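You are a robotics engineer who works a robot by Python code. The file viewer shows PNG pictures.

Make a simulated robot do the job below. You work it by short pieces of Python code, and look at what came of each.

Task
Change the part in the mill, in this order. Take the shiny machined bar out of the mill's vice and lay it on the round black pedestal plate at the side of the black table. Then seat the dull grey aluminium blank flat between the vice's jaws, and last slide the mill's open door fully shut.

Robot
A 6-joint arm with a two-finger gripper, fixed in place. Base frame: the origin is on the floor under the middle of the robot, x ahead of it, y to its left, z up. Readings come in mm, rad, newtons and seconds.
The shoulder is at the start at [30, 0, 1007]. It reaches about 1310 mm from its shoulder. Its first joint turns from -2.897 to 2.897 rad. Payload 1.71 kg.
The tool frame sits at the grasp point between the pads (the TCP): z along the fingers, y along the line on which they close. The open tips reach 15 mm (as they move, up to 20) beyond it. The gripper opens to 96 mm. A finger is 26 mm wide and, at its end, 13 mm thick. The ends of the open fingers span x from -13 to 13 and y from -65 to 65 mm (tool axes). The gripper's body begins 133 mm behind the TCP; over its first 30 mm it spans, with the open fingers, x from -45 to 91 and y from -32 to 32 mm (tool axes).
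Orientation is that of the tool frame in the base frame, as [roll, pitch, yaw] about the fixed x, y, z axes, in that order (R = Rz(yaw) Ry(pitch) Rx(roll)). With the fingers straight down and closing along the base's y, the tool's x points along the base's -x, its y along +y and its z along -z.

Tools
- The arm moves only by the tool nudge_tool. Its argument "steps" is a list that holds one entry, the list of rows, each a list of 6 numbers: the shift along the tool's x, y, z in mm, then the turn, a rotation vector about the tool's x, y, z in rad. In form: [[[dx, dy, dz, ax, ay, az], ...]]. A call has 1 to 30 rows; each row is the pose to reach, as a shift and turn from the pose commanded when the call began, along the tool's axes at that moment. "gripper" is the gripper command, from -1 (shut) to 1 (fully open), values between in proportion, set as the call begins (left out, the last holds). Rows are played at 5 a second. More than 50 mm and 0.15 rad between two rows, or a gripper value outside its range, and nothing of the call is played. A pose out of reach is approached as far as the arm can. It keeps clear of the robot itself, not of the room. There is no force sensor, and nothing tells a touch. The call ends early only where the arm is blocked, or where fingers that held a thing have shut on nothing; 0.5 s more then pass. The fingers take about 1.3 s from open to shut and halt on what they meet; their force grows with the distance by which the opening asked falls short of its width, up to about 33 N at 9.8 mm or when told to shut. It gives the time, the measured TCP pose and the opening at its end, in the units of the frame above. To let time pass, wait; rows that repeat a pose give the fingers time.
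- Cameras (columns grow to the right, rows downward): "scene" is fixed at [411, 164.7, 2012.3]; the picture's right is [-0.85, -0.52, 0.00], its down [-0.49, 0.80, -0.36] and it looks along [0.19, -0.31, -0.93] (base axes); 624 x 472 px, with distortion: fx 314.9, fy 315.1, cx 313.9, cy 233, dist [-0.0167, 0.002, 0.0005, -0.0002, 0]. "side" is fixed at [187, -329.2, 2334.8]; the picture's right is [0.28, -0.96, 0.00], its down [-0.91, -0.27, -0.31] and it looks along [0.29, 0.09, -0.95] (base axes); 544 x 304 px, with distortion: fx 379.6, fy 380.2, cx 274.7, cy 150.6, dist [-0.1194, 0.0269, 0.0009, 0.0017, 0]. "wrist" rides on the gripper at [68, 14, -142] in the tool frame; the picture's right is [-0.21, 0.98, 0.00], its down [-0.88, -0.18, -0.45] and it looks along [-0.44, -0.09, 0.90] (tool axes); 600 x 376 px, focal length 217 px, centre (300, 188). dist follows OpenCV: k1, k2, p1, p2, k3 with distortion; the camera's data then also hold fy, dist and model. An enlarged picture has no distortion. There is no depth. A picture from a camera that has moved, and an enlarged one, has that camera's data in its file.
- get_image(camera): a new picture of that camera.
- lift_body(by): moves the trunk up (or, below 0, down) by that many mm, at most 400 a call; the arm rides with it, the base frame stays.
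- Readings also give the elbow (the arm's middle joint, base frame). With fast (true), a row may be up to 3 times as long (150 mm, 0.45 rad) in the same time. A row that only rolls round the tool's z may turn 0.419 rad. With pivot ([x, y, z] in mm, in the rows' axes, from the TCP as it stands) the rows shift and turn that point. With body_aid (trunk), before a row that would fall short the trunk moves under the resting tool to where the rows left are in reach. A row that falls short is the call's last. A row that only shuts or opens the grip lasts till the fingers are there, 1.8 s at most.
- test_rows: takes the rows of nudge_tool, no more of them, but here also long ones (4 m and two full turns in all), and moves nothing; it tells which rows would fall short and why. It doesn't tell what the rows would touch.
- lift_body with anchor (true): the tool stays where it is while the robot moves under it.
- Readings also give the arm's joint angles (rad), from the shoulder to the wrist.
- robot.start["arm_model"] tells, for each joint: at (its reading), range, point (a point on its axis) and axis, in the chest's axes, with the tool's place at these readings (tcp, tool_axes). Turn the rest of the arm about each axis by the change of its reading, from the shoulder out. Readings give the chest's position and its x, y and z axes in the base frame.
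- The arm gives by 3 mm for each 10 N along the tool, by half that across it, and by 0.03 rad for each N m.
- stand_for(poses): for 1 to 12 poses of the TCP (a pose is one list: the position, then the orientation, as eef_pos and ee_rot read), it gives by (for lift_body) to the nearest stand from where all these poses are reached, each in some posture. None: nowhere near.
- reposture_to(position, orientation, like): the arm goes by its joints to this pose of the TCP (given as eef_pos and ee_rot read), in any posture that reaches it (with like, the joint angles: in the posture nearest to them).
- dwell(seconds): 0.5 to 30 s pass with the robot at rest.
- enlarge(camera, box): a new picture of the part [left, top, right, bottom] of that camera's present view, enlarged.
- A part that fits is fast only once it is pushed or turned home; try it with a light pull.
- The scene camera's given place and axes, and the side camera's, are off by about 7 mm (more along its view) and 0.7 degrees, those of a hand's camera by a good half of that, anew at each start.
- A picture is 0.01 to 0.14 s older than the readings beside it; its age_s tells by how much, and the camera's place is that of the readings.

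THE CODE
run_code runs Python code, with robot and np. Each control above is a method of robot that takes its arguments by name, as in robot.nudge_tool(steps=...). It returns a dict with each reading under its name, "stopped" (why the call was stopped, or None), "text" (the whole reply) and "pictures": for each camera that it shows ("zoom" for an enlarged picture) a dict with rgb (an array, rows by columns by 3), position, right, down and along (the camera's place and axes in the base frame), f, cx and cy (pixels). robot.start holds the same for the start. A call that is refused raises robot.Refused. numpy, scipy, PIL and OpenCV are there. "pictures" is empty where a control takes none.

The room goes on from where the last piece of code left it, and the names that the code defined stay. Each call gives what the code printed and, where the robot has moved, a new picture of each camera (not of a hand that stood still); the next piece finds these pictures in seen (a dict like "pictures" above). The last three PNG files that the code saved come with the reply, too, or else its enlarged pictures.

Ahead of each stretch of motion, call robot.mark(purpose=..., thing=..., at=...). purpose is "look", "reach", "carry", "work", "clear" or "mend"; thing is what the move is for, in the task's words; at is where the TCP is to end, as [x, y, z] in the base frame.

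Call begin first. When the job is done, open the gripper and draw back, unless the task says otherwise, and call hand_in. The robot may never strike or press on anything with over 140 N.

Request:
begin()

```text
The code runs in /workdir/runs/start0.
clock: 0.0
eef_pos: [460.6, 90.8, 1281.4]
ee_rot: [3.141, -0.002, -3.141]
finger_gap: 95.8
joint angles: [-0.22, -0.284, 0.0, 1.45, -0.003, 1.557, 0.22]
elbow: [-106.9, -28.7, 1487.8]
trunk travel left (down, up): [-174.0, 216.0]
chest position: [15.6, -1.1, 1006.8]
chest axes: [[0.9999, 0.0002, -0.0155], [-0.0002, 1.0, 0.0], [0.0155, 0.0, 0.9999]]
at 0 s; pictures: scene, wrist, side
```

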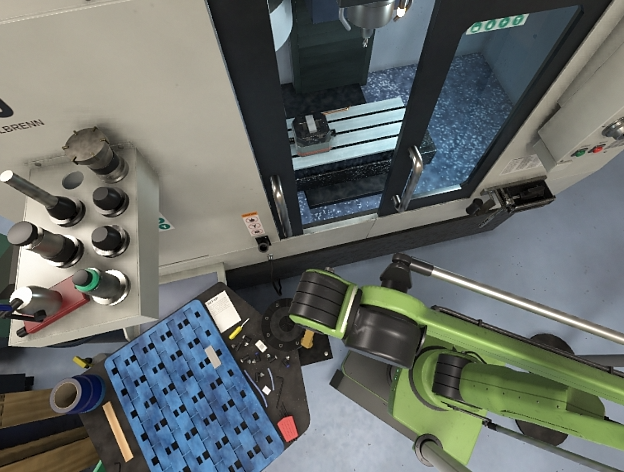

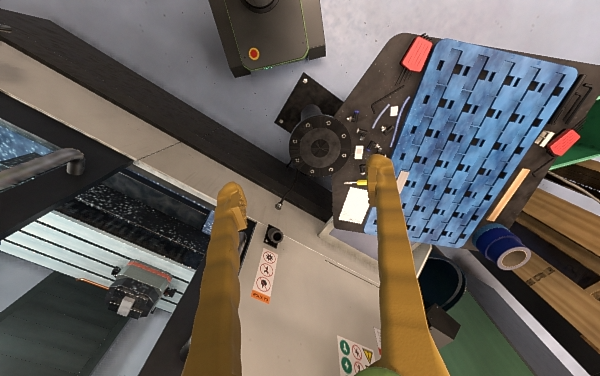

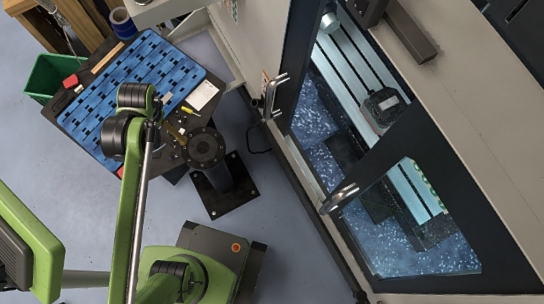

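```python
print(robot.start.keys())
print(robot.start['arm_model'])
for k,v in robot.start['pictures'].items():
    print(k,{a:b for a,b in v.items() if a!='rgb'})
from PIL import Image
Z={}
def zoom(cam,box,name=None):
    r=robot.enlarge(camera=cam,box=box)
    p=r['pictures']['zoom']
    if name: Z[name]=p
    print(name,p['rgb'].shape,{a:b for a,b in p.items() if a!='rgb'})
    return p
zoom('scene',[270,90,360,170],'s_vice');zoom('side',[345,70,425,140],'d_vice');zoom('wrist',[90,245,190,335],'w_vice')
```

```text
dict_keys(['stopped', 'text', 'clock', 'eef_pos', 'ee_rot', 'finger_gap', 'joint angles', 'elbow', 'trunk travel left (down, up)', 'chest position', 'chest axes', 'pictures', 'arm_model'])
{'at': [-0.22009, -0.28519, 0.0, 1.45089, -0.00279, 1.55648, 0.21991], 'range': [[-2.86234, 2.86234], [-0.90757, 1.46608], [0.0, 0.0], [0.48869, 2.9147], [-2.86234, 2.86234], [-2.00713, 2.00713], [-3.00197, 3.00197]], 'point': [[17.1, 0.0, -177.3], [14.3, 0.0, 0.6], [-29.0, -9.2, 143.7], [-130.1, -30.7, 477.5], [315.5, 69.2, 539.5], [413.0, 91.0, 541.0], [415.0, 91.0, 476.1]], 'axis': [[0.0155, 0.0, -0.9999], [0.0, 0.0, 0.0], [0.0, 0.0, 0.0], [0.0, 0.0, 0.0], [0.9758, 0.2183, 0.0152], [-0.2182, 0.9759, -0.0061], [0.03, 0.0005, -0.9996]], 'slides': [False, False, False, False, False, False, False], 'tcp': [420.6, 91.1, 289.1], 'tool_axes': [[-0.9996, -0.0002, -0.03], [-0.0002, 1.0, 0.0004], [0.03, 0.0005, -0.9996]]}
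scene {'position': array([ 411. ,  164.7, 2012.3]), 'right': array([-0.8535, -0.5211,  0.    ]), 'down': array([-0.4863,  0.7965, -0.3593]), 'along': array([ 0.1872, -0.3067, -0.9332]), 'f': 314.9, 'cx': 313.9, 'cy': 233.0, 'fy': 315.1, 'dist': array([-0.0167,  0.002 ,  0.0005, -0.0002,  0.    ]), 'model': 'radial', 'age_s': 0.05}
wrist {'position': array([ 394.8,  105.9, 1424.8]), 'right': array([0.2062, 0.9785, 0.0019]), 'down': array([ 0.8765, -0.1856,  0.4442]), 'along': array([ 0.435 , -0.0899, -0.896 ]), 'f': 217.1, 'cx': 300.0, 'cy': 188.0, 'age_s': 0.049}
side {'position': array([ 187. , -329.2, 2334.8]), 'right': array([ 0.284 , -0.9588,  0.    ]), 'down': array([-0.9125, -0.2703, -0.3071]), 'along': array([ 0.2944,  0.0872, -0.9517]), 'f': 379.6, 'cx': 274.7, 'cy': 150.6, 'fy': 380.2, 'dist': array([-0.1194,  0.0269,  0.0009,  0.0017,  0.    ]), 'model': 'radial', 'age_s': 0.046}
s_vice (471, 624, 3) {'position': array([ 411. ,  164.7, 2012.3]), 'right': array([-0.8535, -0.5211,  0.    ]), 'down': array([-0.4863,  0.7965, -0.3593]), 'along': array([ 0.1872, -0.3067, -0.9332]), 'f': 1843.9, 'cx': 305.4, 'cy': 840.2, 'age_s': 0.05}
d_vice (307, 544, 3) {'position': array([ 187. , -329.2, 2334.8]), 'right': array([ 0.284 , -0.9588,  0.    ]), 'down': array([-0.9125, -0.2703, -0.3071]), 'along': array([ 0.2944,  0.0872, -0.9517]), 'f': 1622.6, 'cx': -207.5, 'cy': 352.5, 'age_s': 0.046}
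w_vice (376, 600, 3) {'position': array([ 394.8,  105.9, 1424.8]), 'right': array([0.2062, 0.9785, 0.0019]), 'down': array([ 0.8765, -0.1856,  0.4442]), 'along': array([ 0.435 , -0.0899, -0.896 ]), 'f': 907.2, 'cx': 968.4, 'cy': -238.1, 'age_s': 0.049}
at 0 s; pictures: 002_zoom.png, 003_zoom.png, 004_zoom.png
```

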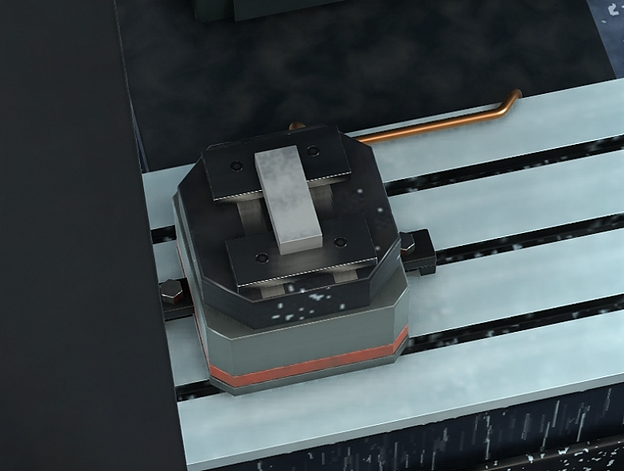

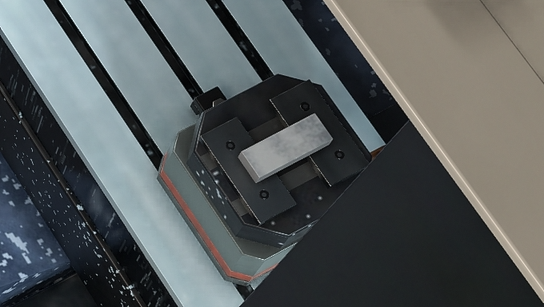

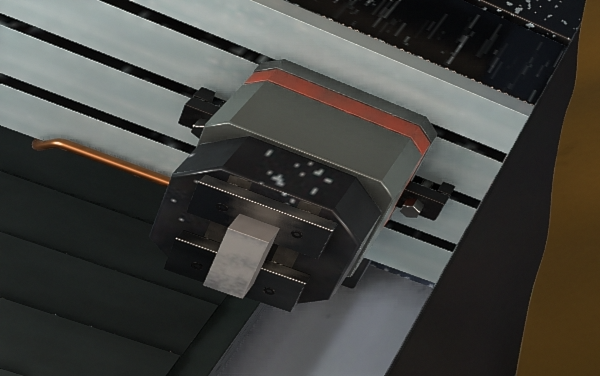

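```python
zoom('scene',[165,315,265,390],'s_blank');zoom('side',[140,85,230,135],'d_blank');zoom('wrist',[350,150,450,215],'w_blank')
```

```text
s_blank (471, 624, 3) {'position': array([ 411. ,  164.7, 2012.3]), 'right': array([-0.8535, -0.5211,  0.    ]), 'down': array([-0.4863,  0.7965, -0.3593]), 'along': array([ 0.1872, -0.3067, -0.9332]), 'f': 1946.3, 'cx': 926.4, 'cy': -505.9, 'age_s': 0.05}
d_blank (307, 544, 3) {'position': array([ 187. , -329.2, 2334.8]), 'right': array([ 0.284 , -0.9588,  0.    ]), 'down': array([-0.9125, -0.2703, -0.3071]), 'along': array([ 0.2944,  0.0872, -0.9517]), 'f': 2224.1, 'cx': 806.3, 'cy': 395.2, 'age_s': 0.046}
w_blank (376, 600, 3) {'position': array([ 394.8,  105.9, 1424.8]), 'right': array([0.2062, 0.9785, 0.0019]), 'down': array([ 0.8765, -0.1856,  0.4442]), 'along': array([ 0.435 , -0.0899, -0.896 ]), 'f': 1256.1, 'cx': -278.5, 'cy': 219.8, 'age_s': 0.049}
at 0 s; pictures: 005_zoom.png, 006_zoom.png, 007_zoom.png
```

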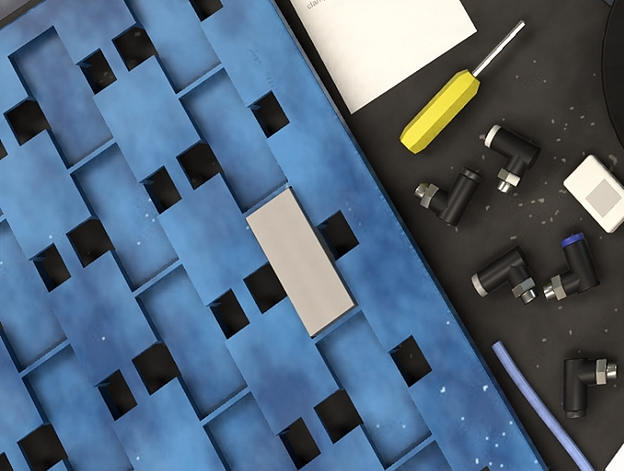

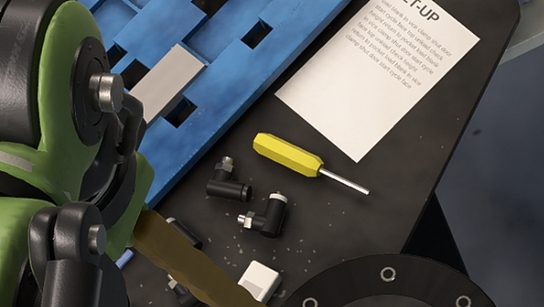

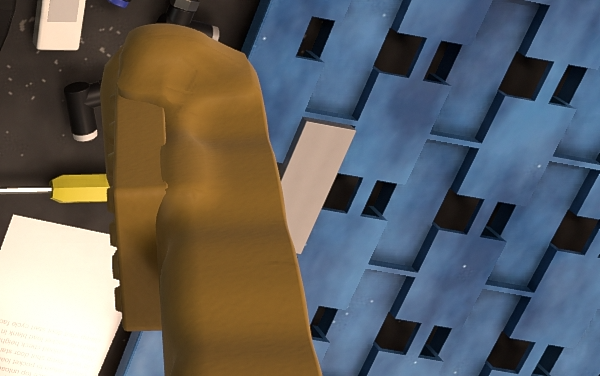

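```python
zoom('scene',[240,285,340,360],'s_ped');zoom('side',[160,115,250,180],'d_ped');zoom('wrist',[270,105,370,185],'w_ped')
```

```text
s_ped (471, 624, 3) {'position': array([ 411. ,  164.7, 2012.3]), 'right': array([-0.8535, -0.5211,  0.    ]), 'down': array([-0.4863,  0.7965, -0.3593]), 'along': array([ 0.1872, -0.3067, -0.9332]), 'f': 1959.2, 'cx': 460.8, 'cy': -322.2, 'age_s': 0.05}
d_ped (307, 544, 3) {'position': array([ 187. , -329.2, 2334.8]), 'right': array([ 0.284 , -0.9588,  0.    ]), 'down': array([-0.9125, -0.2703, -0.3071]), 'along': array([ 0.2944,  0.0872, -0.9517]), 'f': 1775.6, 'cx': 601.7, 'cy': 168.4, 'age_s': 0.046}
w_ped (376, 600, 3) {'position': array([ 394.8,  105.9, 1424.8]), 'right': array([0.2062, 0.9785, 0.0019]), 'down': array([ 0.8765, -0.1856,  0.4442]), 'along': array([ 0.435 , -0.0899, -0.896 ]), 'f': 1020.5, 'cx': 206.0, 'cy': 390.1, 'age_s': 0.049}
at 0 s; pictures: 008_zoom.png, 009_zoom.png, 010_zoom.png
```

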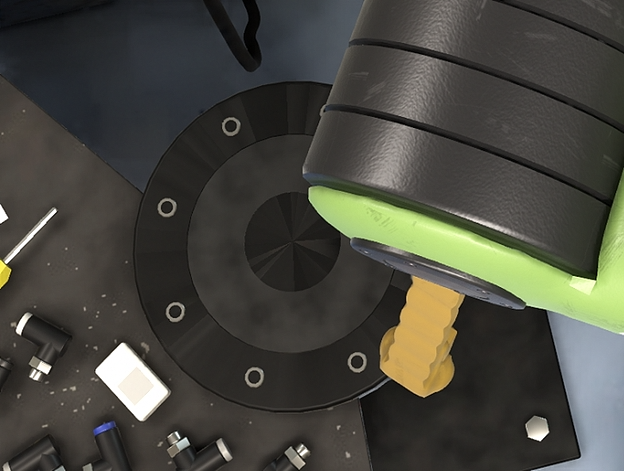

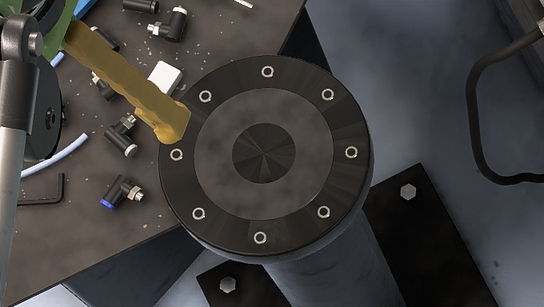

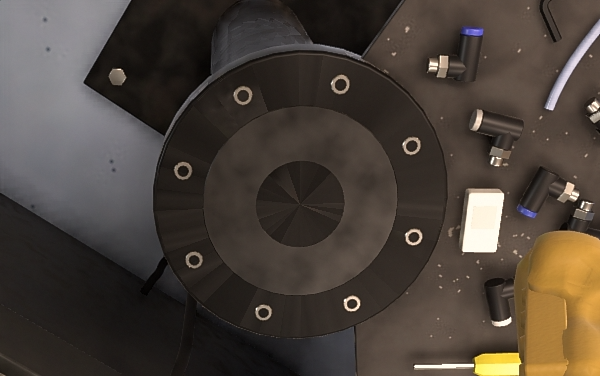

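```python
zoom('scene',[250,0,600,260],'s_door');zoom('side',[230,0,544,304],'d_door');zoom('wrist',[0,60,260,376],'w_door')
```

```text
s_door (471, 624, 3) {'position': array([ 411. ,  164.7, 2012.3]), 'right': array([-0.8535, -0.5211,  0.    ]), 'down': array([-0.4863,  0.7965, -0.3593]), 'along': array([ 0.1872, -0.3067, -0.9332]), 'f': 550.6, 'cx': 112.8, 'cy': 419.8, 'age_s': 0.05}
d_door (307, 544, 3) {'position': array([ 187. , -329.2, 2334.8]), 'right': array([ 0.284 , -0.9588,  0.    ]), 'down': array([-0.9125, -0.2703, -0.3071]), 'along': array([ 0.2944,  0.0872, -0.9517]), 'f': 356.0, 'cx': 261.7, 'cy': 152.5, 'age_s': 0.046}
w_door (376, 600, 3) {'position': array([ 394.8,  105.9, 1424.8]), 'right': array([0.2062, 0.9785, 0.0019]), 'down': array([ 0.8765, -0.1856,  0.4442]), 'along': array([ 0.435 , -0.0899, -0.896 ]), 'f': 258.4, 'cx': 357.0, 'cy': 152.3, 'age_s': 0.049}
at 0 s; pictures: 011_zoom.png, 012_zoom.png, 013_zoom.png
```

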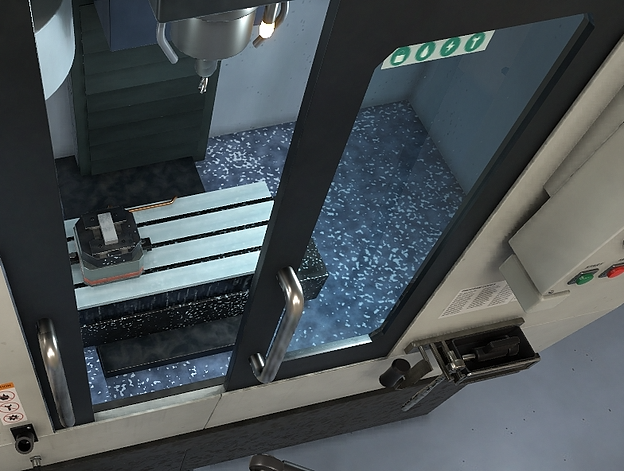

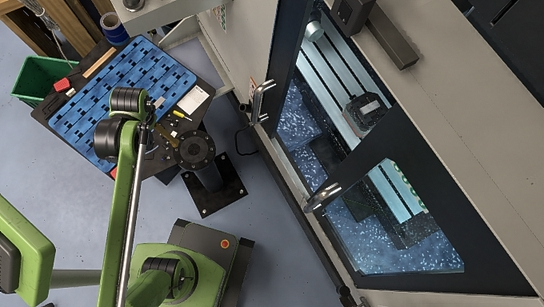

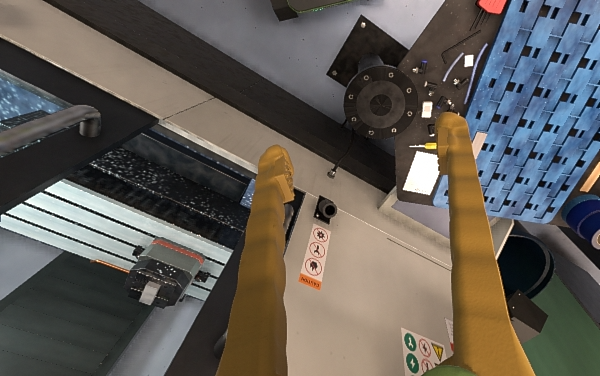

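```python
import cv2
from scipy.spatial.transform import Rotation as Rot
from scipy.optimize import least_squares
np.set_printoptions(precision=3,suppress=True,linewidth=150)
for k,v in robot.start['pictures'].items(): Z[k+'0']=v
def ray(p,uv):
    x=(uv[0]-p['cx'])/p['f']; y=(uv[1]-p['cy'])/p.get('fy',p['f'])
    if 'dist' in p:
        q=cv2.undistortPoints(np.array([[[x,y]]],float),np.eye(3),np.array(p['dist']))[0,0]; x,y=q
    d=x*np.array(p['right'])+y*np.array(p['down'])+np.array(p['along'])
    return np.array(p['position'],float),d/np.linalg.norm(d)
def proj(p,X):
    d=np.array(X,float)-p['position']; z=d@p['along']; x=d@p['right']/z; y=d@p['down']/z
    if 'dist' in p:
        k1,k2,p1,p2,k3=p['dist']; r2=x*x+y*y; s=1+k1*r2+k2*r2*r2+k3*r2**3
        x,y=x*s+2*p1*x*y+p2*(r2+2*x*x), y*s+p1*(r2+2*y*y)+2*p2*x*y
    return np.array([p['cx']+p['f']*x,p['cy']+p.get('fy',p['f'])*y])
def tri(*obs):
    A=np.zeros((3,3));b=np.zeros(3)
    for n,uv in obs:
        o,d=ray(Z[n],uv);M=np.eye(3)-np.outer(d,d);A+=M;b+=M@o
    X=np.linalg.solve(A,b)
    res=[round(float(np.linalg.norm(np.cross(X-ray(Z[n],uv)[0],ray(Z[n],uv)[1]))),1) for n,uv in obs]
    return X,res
def onz(n,uv,z):
    o,d=ray(Z[n],uv);return o+d*(z-o[2])/d[2]
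def show(n,box=None,s=3,fn='v.png',gain=1.0,grid=20,pts=None):
    im=Z[n]['rgb']
    if box is None: box=[0,0,im.shape[1],im.shape[0]]
    l,t,r,b=box
    c=im[t:b,l:r].astype(float)/255
    c=(np.clip(c,0,1)**(1/gain)*255).astype(np.uint8)
    c=cv2.resize(c,None,fx=s,fy=s,interpolation=cv2.INTER_CUBIC)
    if grid:
        for x in range((l//grid+1)*grid,r,grid):
            X=int((x-l+.5)*s);cv2.line(c,(X,0),(X,8),(255,255,0),1);cv2.putText(c,str(x),(X-12,20),0,.38,(255,255,0),1)
            for y in range((t//grid+1)*grid,b,grid):
                cv2.circle(c,(X,int((y-t+.5)*s)),1,(255,0,255),-1)
        for y in range((t//grid+1)*grid,b,grid):
            Y=int((y-t+.5)*s);cv2.line(c,(0,Y),(8,Y),(255,255,0),1);cv2.putText(c,str(y),(10,Y+4),0,.38,(255,255,0),1)
    if pts is not None:
        for q in pts:
            cv2.circle(c,(int((q[0]-l+.5)*s),int((q[1]-t+.5)*s)),3,(255,0,0),1)
    Image.fromarray(c).save(fn)
show('s_vice',[190,110,390,310],4,'a.png',1.5);show('d_vice',[190,70,380,240],4,'b.png',1.5);show('w_vice',[160,160,350,320],4,'c.png',1.5)
print(tri(('s_ped',(293,241)),('d_ped',(263,154)),('w_ped',(300,204))))
print(tri(('s_vice',(255,153)),('d_vice',(333,140)),('w_vice',(244,298))))
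```

```text
(array([572.324, 120.83 , 807.129]), [21.7, 17.7, 10.4])
(array([ 950.783, -616.986,  958.328]), [20.9, 9.6, 20.3])
at 0 s; pictures: a.png, b.png, c.png
```

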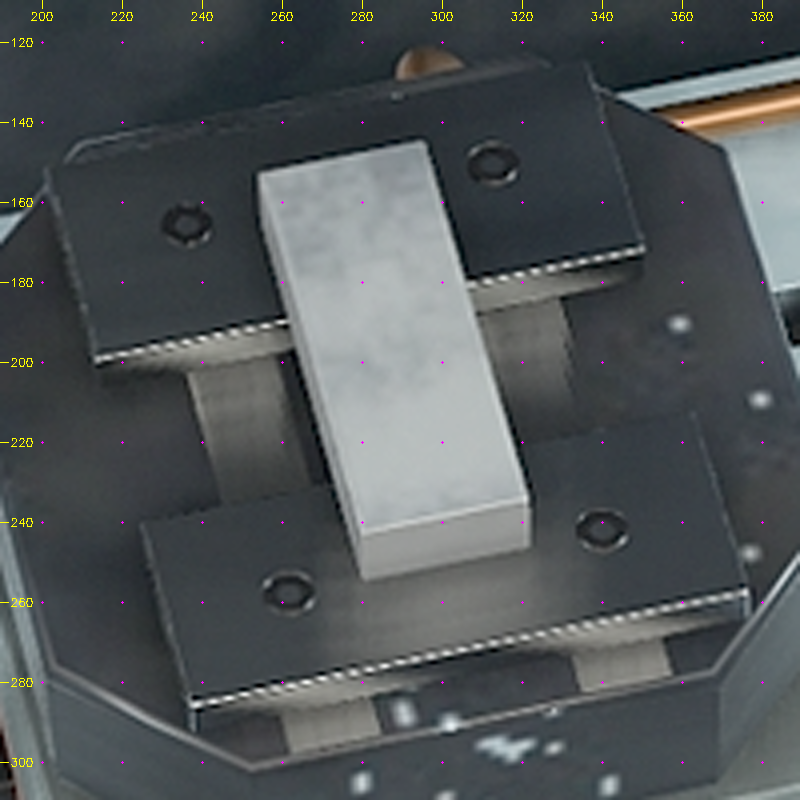

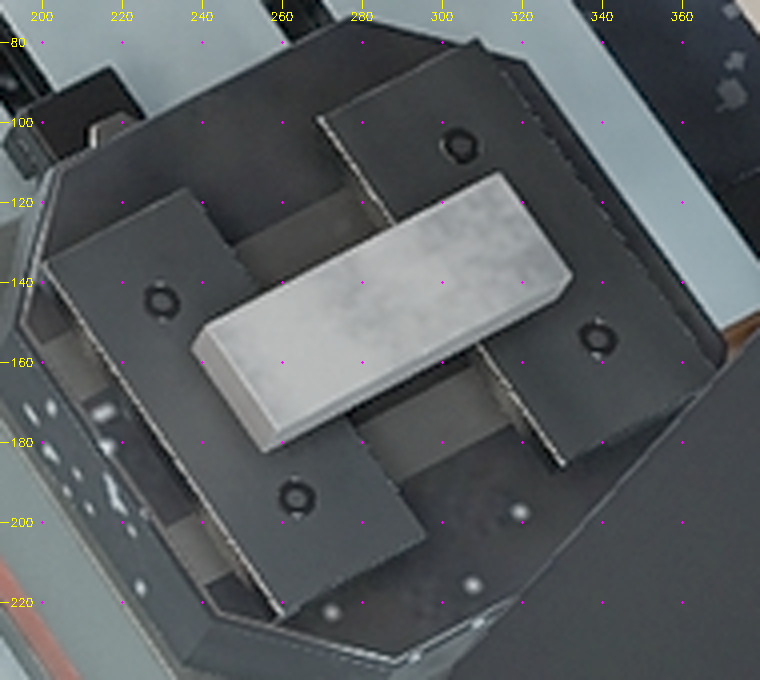

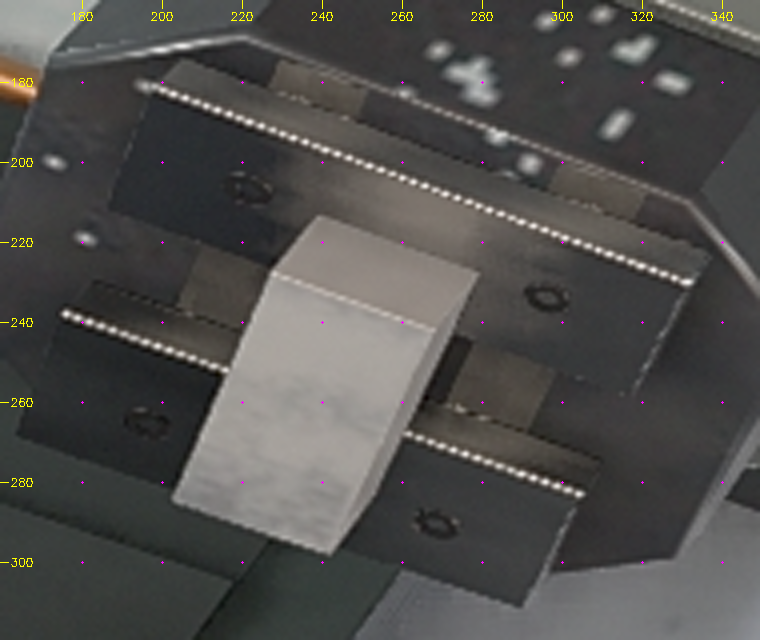

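```python
zoom('scene',[365,135,465,220],'s_h');zoom('side',[300,165,390,225],'d_h');zoom('wrist',[0,135,110,205],'w_h')
show('s_h',None,2,'a.png',1.4,40);show('d_h',None,2,'b.png',1.4,40);show('w_h',None,2,'c.png',1.4,40)
```

```text
s_h (471, 624, 3) {'position': array([ 411. ,  164.7, 2012.3]), 'right': array([-0.854, -0.521,  0.   ]), 'down': array([-0.486,  0.796, -0.359]), 'along': array([ 0.187, -0.307, -0.933]), 'f': 1734.9, 'cx': -247.5, 'cy': 542.8, 'age_s': 0.05}
d_h (307, 544, 3) {'position': array([ 187. , -329.2, 2334.8]), 'right': array([ 0.284, -0.959,  0.   ]), 'down': array([-0.912, -0.27 , -0.307]), 'along': array([ 0.294,  0.087, -0.952]), 'f': 1912.2, 'cx': -86.1, 'cy': -72.3, 'age_s': 0.046}
w_h (376, 600, 3) {'position': array([ 394.8,  105.9, 1424.8]), 'right': array([0.206, 0.979, 0.002]), 'down': array([ 0.876, -0.186,  0.444]), 'along': array([ 0.435, -0.09 , -0.896]), 'f': 1166.3, 'cx': 1611.4, 'cy': 284.7, 'age_s': 0.049}
at 0 s; pictures: a.png, b.png, c.png
```

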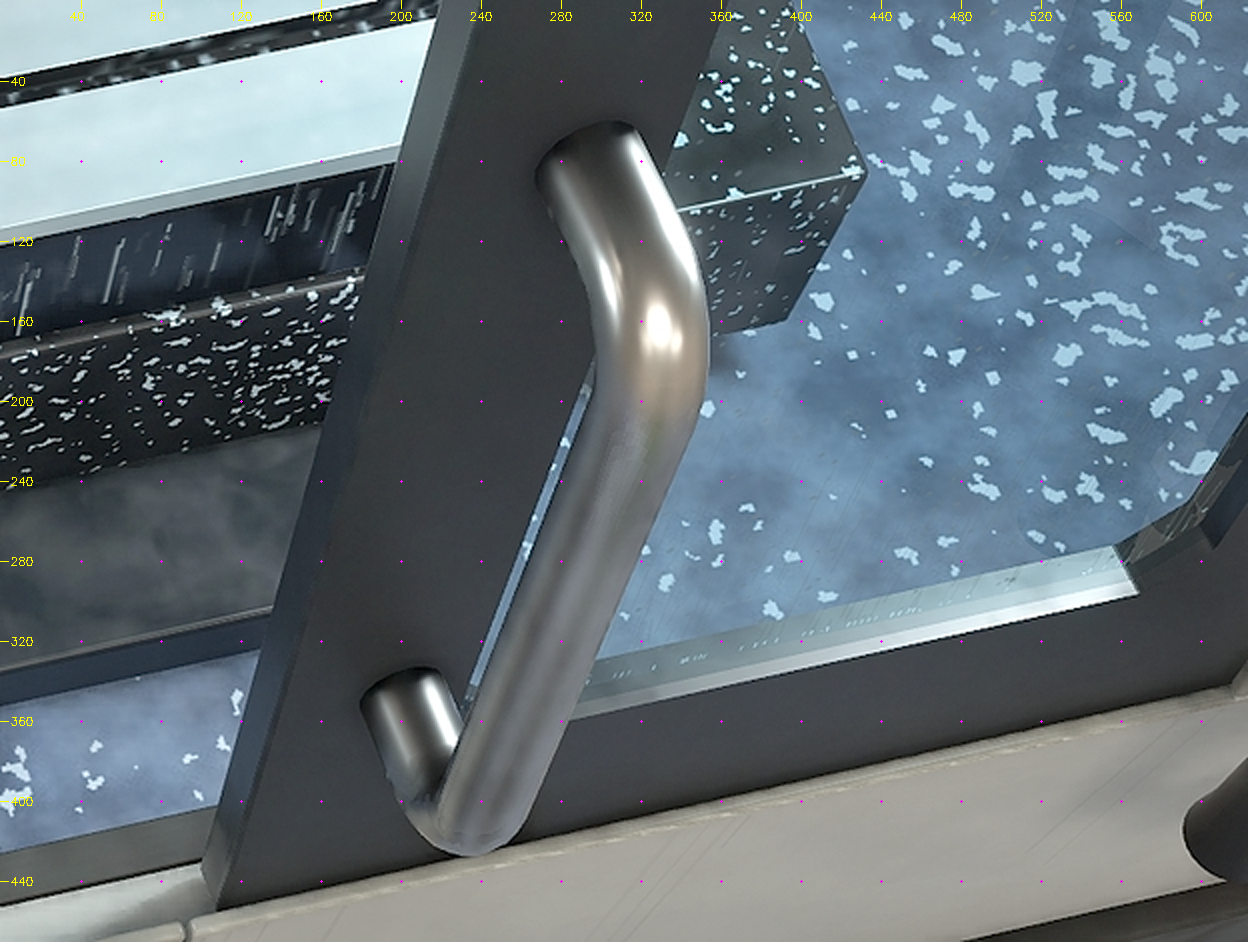

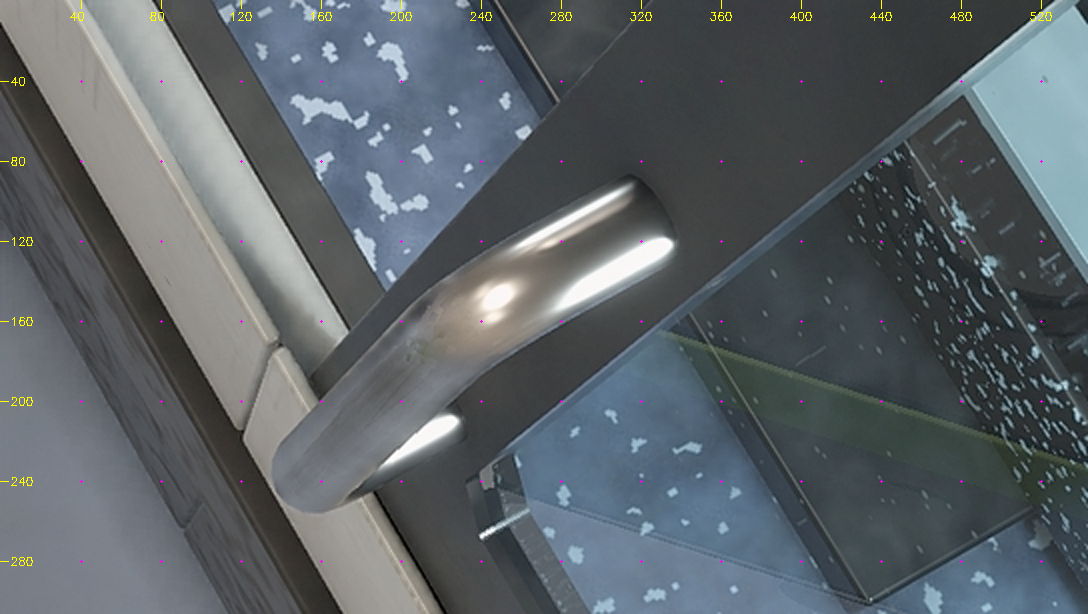

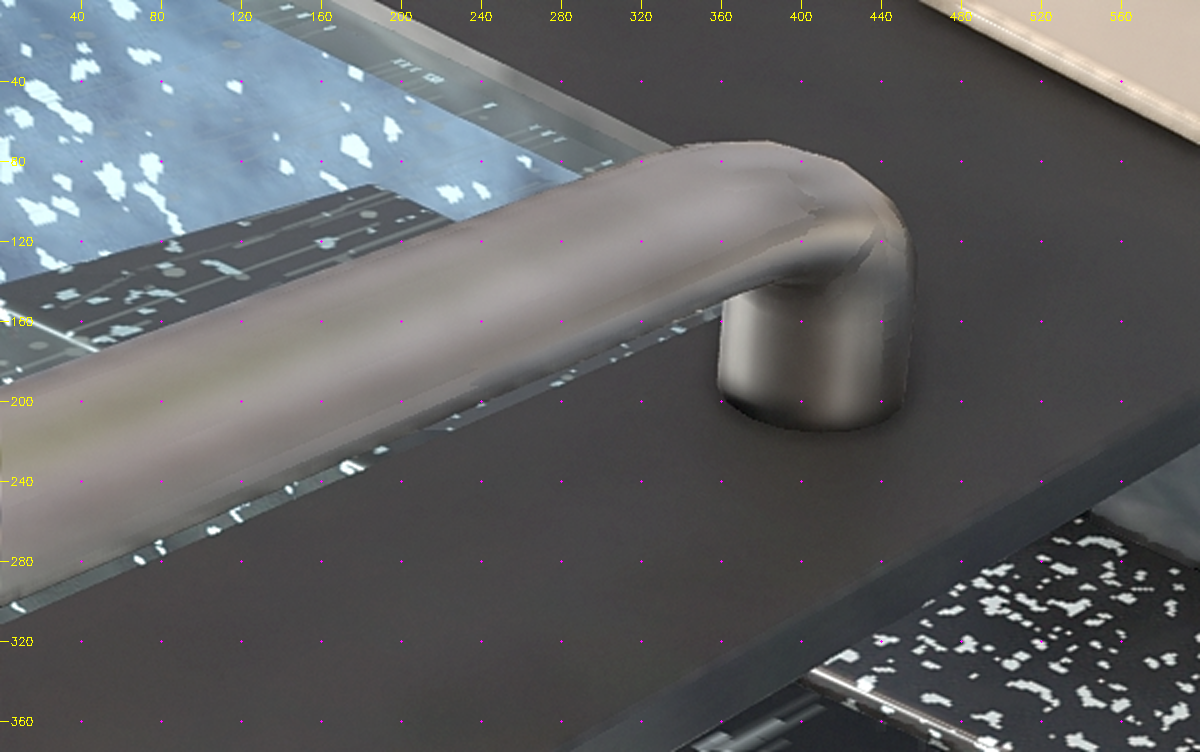

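```python
zoom('scene',[225,165,325,260],'s_l');zoom('side',[235,60,325,135],'d_l');zoom('wrist',[210,205,320,315],'w_l')
show('s_l',None,2,'a.png',1.4,40);show('d_l',None,2,'b.png',1.4,40);show('w_l',None,2,'c.png',1.4,40)
```

```text
s_l (471, 624, 3) {'position': array([ 411. ,  164.7, 2012.3]), 'right': array([-0.854, -0.521,  0.   ]), 'down': array([-0.486,  0.796, -0.359]), 'along': array([ 0.187, -0.307, -0.933]), 'f': 1559.4, 'cx': 505.0, 'cy': 337.1, 'age_s': 0.05}
d_l (307, 544, 3) {'position': array([ 187. , -329.2, 2334.8]), 'right': array([ 0.284, -0.959,  0.   ]), 'down': array([-0.912, -0.27 , -0.307]), 'along': array([ 0.294,  0.087, -0.952]), 'f': 1541.0, 'cx': 250.4, 'cy': 370.3, 'age_s': 0.046}
w_l (376, 600, 3) {'position': array([ 394.8,  105.9, 1424.8]), 'right': array([0.206, 0.979, 0.002]), 'down': array([ 0.876, -0.186,  0.444]), 'along': array([ 0.435, -0.09 , -0.896]), 'f': 742.2, 'cx': 419.6, 'cy': -58.1, 'age_s': 0.049}
at 0 s; pictures: a.png, b.png, c.png
```

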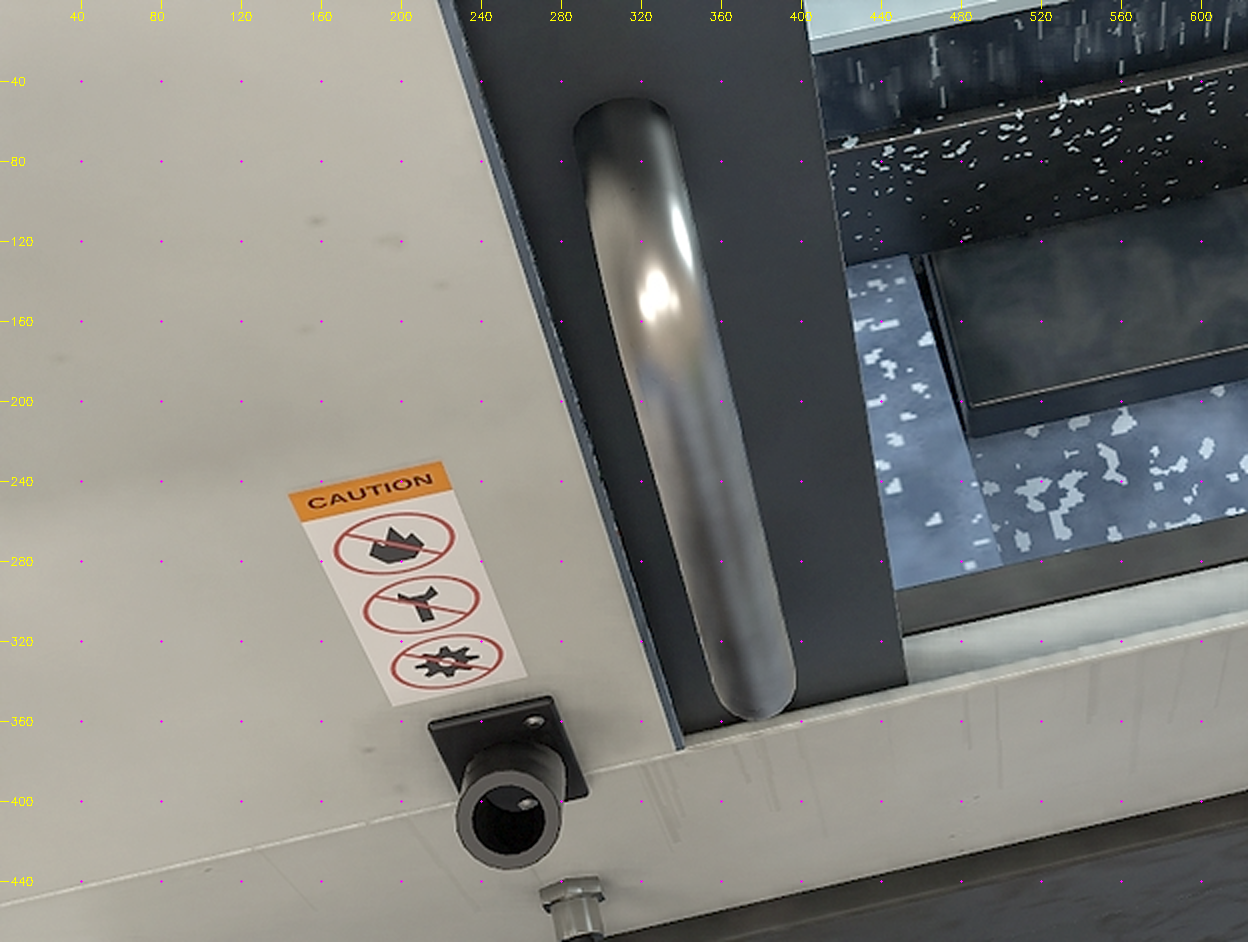

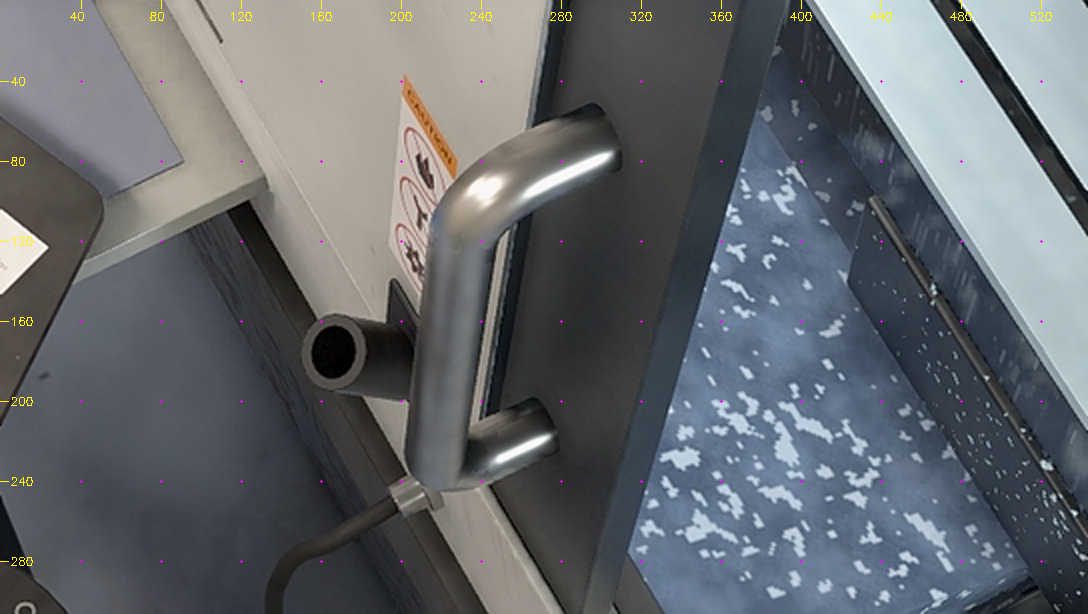

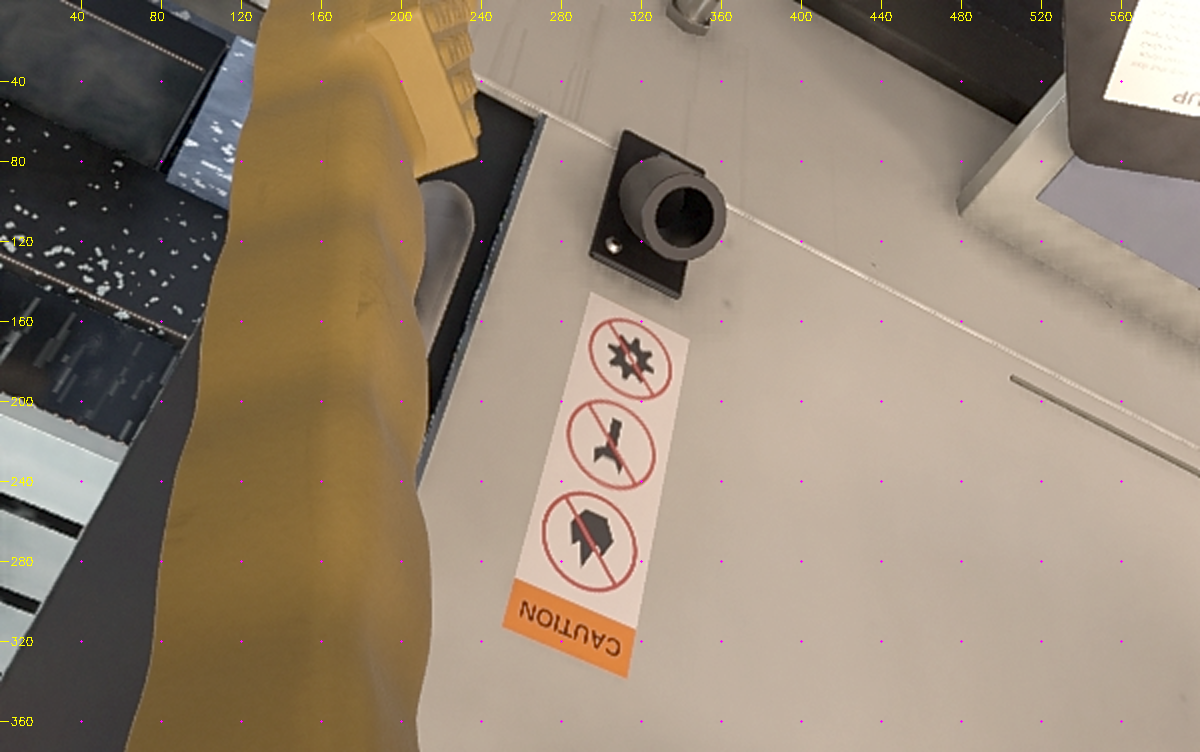

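```python
P={}
def add(name,**obs): P.setdefault(name,{}).update(obs)
add('hFL',s_vice=(236,165.5),d_vice=(304.5,106),w_vice=(268.5,290))
add('hFR',s_vice=(312.5,150),d_vice=(339,154),w_vice=(196,265))
add('hNL',s_vice=(261.5,257.5),d_vice=(230,145),w_vice=(296,234))
add('hNR',s_vice=(340,242),d_vice=(263.5,194),w_vice=(221.5,206.5))
add('bFL',s_vice=(254,152.5),d_vice=(314,112.5),w_vice=(242,298))
add('bFR',s_vice=(295.5,144.5),d_vice=(332.5,138),w_vice=(202.5,284))
add('bNR',s_vice=(321.5,234),d_vice=(259,177),w_vice=(228,227.5))
add('bNL',s_vice=(279,242.5),d_vice=(241,151),w_vice=(268,241.5))
add('bNRlo',s_vice=(322,246),d_vice=(256,182),w_vice=(239,213))
add('bNLlo',s_vice=(280,254.5),d_vice=(237.5,156.5),w_vice=(279,227.5))
add('jNL',s_vice=(237,286),d_vice=(201,135.5),w_vice=(333,230.5))
add('jNR',s_vice=(376.5,257),d_vice=(260,223.5),w_vice=(198,181))
add('jFNL',s_vice=(213,199.5),d_vice=(269.5,99),w_vice=(306,283))
add('jFNR',s_vice=(350.5,171),d_vice=(330.5,186),w_vice=(175,237.5))
add('ped',s_ped=(293,241),d_ped=(263,154),w_ped=(300,204))
add('cautTL',s_l=(143.5,246.5),d_l=(202,36.5),w_l=(313,338))
add('cautTR',s_l=(220,230),w_l=(250.5,312.5))
add('cautBL',s_l=(196,352),d_l=(194,122),w_l=(344,169.5))
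add('cautBR',s_l=(263,337.5),w_l=(294.5,145.5))
add('tube',s_l=(253.5,409),d_l=(166,175.5),w_l=(341.5,107.5))
add('sillL',s_l=(338,374),w_l=(273,57))
add('sdtip',s_blank=(522,22),d_blank=(368,192.5),w_ped=(415,367))
add('paper1',s_blank=(352,113),d_blank=(274.5,94.5),w_blank=(112,234))
add('paper2',s_blank=(477,32),d_blank=(357,163),w_blank=(13,215))
add('blk1',s_blank=(289,187),d_blank=(205,66))
add('blk2',s_blank=(246,217),d_blank=(177,46),w_blank=(303,253))
add('blk3',s_blank=(311,336),w_blank=(355,129))
add('blk4',s_blank=(355,305),w_blank=(305,121))
del P['paper1']['w_blank']
RAW={}
def camof(n): return {'s':'scene','d':'side','w':'wrist'}[n[0]] if n not in('scene0','side0','wrist0') else n[:-1]
CORR={c:np.zeros(6) for c in('scene','side','wrist')}
def corrected(p,c):
    R=np.array([p['right'],p['down'],p['along']]).T
    R2=R@Rot.from_rotvec(c[3:]).as_matrix()
    q=dict(p);q['position']=np.array(p['position'])+R@c[:3];q['right'],q['down'],q['along']=R2.T
    return q
def refresh():
    for n in Z:
        if n not in RAW: RAW[n]=Z[n]
        Z[n]=corrected(RAW[n],CORR[camof(n)])
refresh()
X={}
KNOWN={}
EXTRA=[]
def BA(verbose=True):
    refresh()
    names=[n for n in P if len(P[n])>1 or n in KNOWN]
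    cams=['scene','side','wrist']
    x0=np.concatenate([CORR[c] for c in cams]+[KNOWN[n][0] if n in KNOWN else tri(*P[n].items())[0] for n in names])
    used=sorted({k for n in names for k in P[n]})
    light={k:{a:b for a,b in RAW[k].items() if a!='rgb'} for k in used}
    def f(x,rep=False):
        C={c:x[6*i:6*i+6] for i,c in enumerate(cams)}
        Q={k:corrected(light[k],C[camof(k)]) for k in used}
        r=[]
        for c in cams:
            s=.55 if c=='wrist' else 1
            r+=list(C[c]/(s*np.array([5,5,8,.008,.008,.008])))
        XX={}
        for i,n in enumerate(names):
            p=x[18+3*i:21+3*i];XX[n]=p;e={}
            for k,uv in P[n].items():
                d=proj(Q[k],p)-uv; r+=list(d/max(0.7,Q[k]['f']*0.0006));e[k]=round(float(np.hypot(*d)),1)
            if n in KNOWN: r+=list((p-KNOWN[n][0])/KNOWN[n][1])
            if rep: print(n,p.round(1),e)
        for g in EXTRA: r+=list(g(XX))
        return np.array(r)
    s=least_squares(f,x0,loss='soft_l1',f_scale=2,x_scale='jac')
    for i,c in enumerate(cams): CORR[c]=s.x[6*i:6*i+6]; print(c,CORR[c][:3],np.degrees(CORR[c][3:]))
    for i,n in enumerate(names): X[n]=s.x[18+3*i:21+3*i]
    if verbose: f(s.x,True)
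    refresh()
BA()
show('s_ped',None,2,'a.png',1.4,40);show('d_ped',None,2,'b.png',1.4,40);show('w_ped',None,2,'c.png',1.4,40)
```

```text
scene [-4.587 -6.7    8.297] [ 0.369 -1.258  0.13 ]
side [ 0.633  2.703 -0.187] [-0.142 -0.25   0.335]
wrist [ 1.054 -1.31  -2.997] [ 0.041 -0.231 -0.202]
hFL [ 967.6 -590.6  962.4] {'s_vice': 0.4, 'd_vice': 0.3, 'w_vice': 0.2}
hFR [ 928.  -630.3  962.4] {'s_vice': 0.5, 'd_vice': 0.4, 'w_vice': 0.4}
hNL [ 908.9 -531.6  963.3] {'s_vice': 0.2, 'd_vice': 0.0, 'w_vice': 0.1}
hNR [ 869.2 -570.9  963.1] {'s_vice': 0.1, 'd_vice': 0.1, 'w_vice': 0.0}
bFL [ 956.5 -597.7  974.9] {'s_vice': 0.3, 'd_vice': 0.2, 'w_vice': 0.1}
bFR [ 935.3 -618.9  974.7] {'s_vice': 0.2, 'd_vice': 0.6, 'w_vice': 0.2}
bNR [ 878.7 -561.6  975.1] {'s_vice': 0.4, 'd_vice': 0.0, 'w_vice': 0.2}
bNL [ 899.6 -540.9  975. ] {'s_vice': 0.5, 'd_vice': 0.1, 'w_vice': 0.3}
bNRlo [ 878.5 -561.9  963.1] {'s_vice': 0.6, 'd_vice': 0.6, 'w_vice': 0.1}
bNLlo [ 899.4 -540.5  963.3] {'s_vice': 0.3, 'd_vice': 0.1, 'w_vice': 0.1}
jNL [ 912.1 -503.6  961.7] {'s_vice': 0.9, 'd_vice': 0.7, 'w_vice': 0.6}
jNR [ 841.  -573.5  962.2] {'s_vice': 0.1, 'd_vice': 0.8, 'w_vice': 0.3}
jFNL [ 966.4 -557.7  961.4] {'s_vice': 0.3, 'd_vice': 0.2, 'w_vice': 0.2}
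jFNR [ 895.4 -628.5  961.6] {'s_vice': 0.3, 'd_vice': 0.6, 'w_vice': 0.1}
ped [592.  127.5 759.7] {'s_ped': 0.6, 'd_ped': 0.9, 'w_ped': 0.2}
cautTL [ 872.5  -75.  1064.3] {'s_l': 0.4, 'd_l': 0.4, 'w_l': 0.1}
cautTR [ 834.8 -111.1 1065.6] {'s_l': 0.1, 'w_l': 0.1}
cautBL [862.  -64.1 904. ] {'s_l': 0.3, 'd_l': 0.7, 'w_l': 0.3}
cautBR [ 825.2 -101.   903.6] {'s_l': 0.4, 'w_l': 0.3}
tube [802.4 -52.1 890.4] {'s_l': 0.5, 'd_l': 1.0, 'w_l': 0.7}
sillL [ 789.5 -129.2  806.6] {'s_l': 0.0, 'w_l': 0.0}
sdtip [730.9 189.7 753.6] {'s_blank': 0.3, 'd_blank': 0.2, 'w_ped': 0.1}
paper1 [790.  289.6 749.7] {'s_blank': 0.2, 'd_blank': 0.2}
paper2 [753.9 209.1 746.8] {'s_blank': 1.3, 'd_blank': 0.6, 'w_blank': 0.3}
blk1 [789.4 341.1 772.3] {'s_blank': 0.0, 'd_blank': 0.0}
blk2 [799.8 368.7 773.1] {'s_blank': 2.0, 'd_blank': 1.2, 'w_blank': 0.8}
blk3 [727.5 399.7 769.1] {'s_blank': 0.1, 'w_blank': 0.0}
blk4 [716.1 371.9 770.1] {'s_blank': 1.5, 'w_blank': 0.5}
at 0 s; pictures: a.png, b.png, c.png
```

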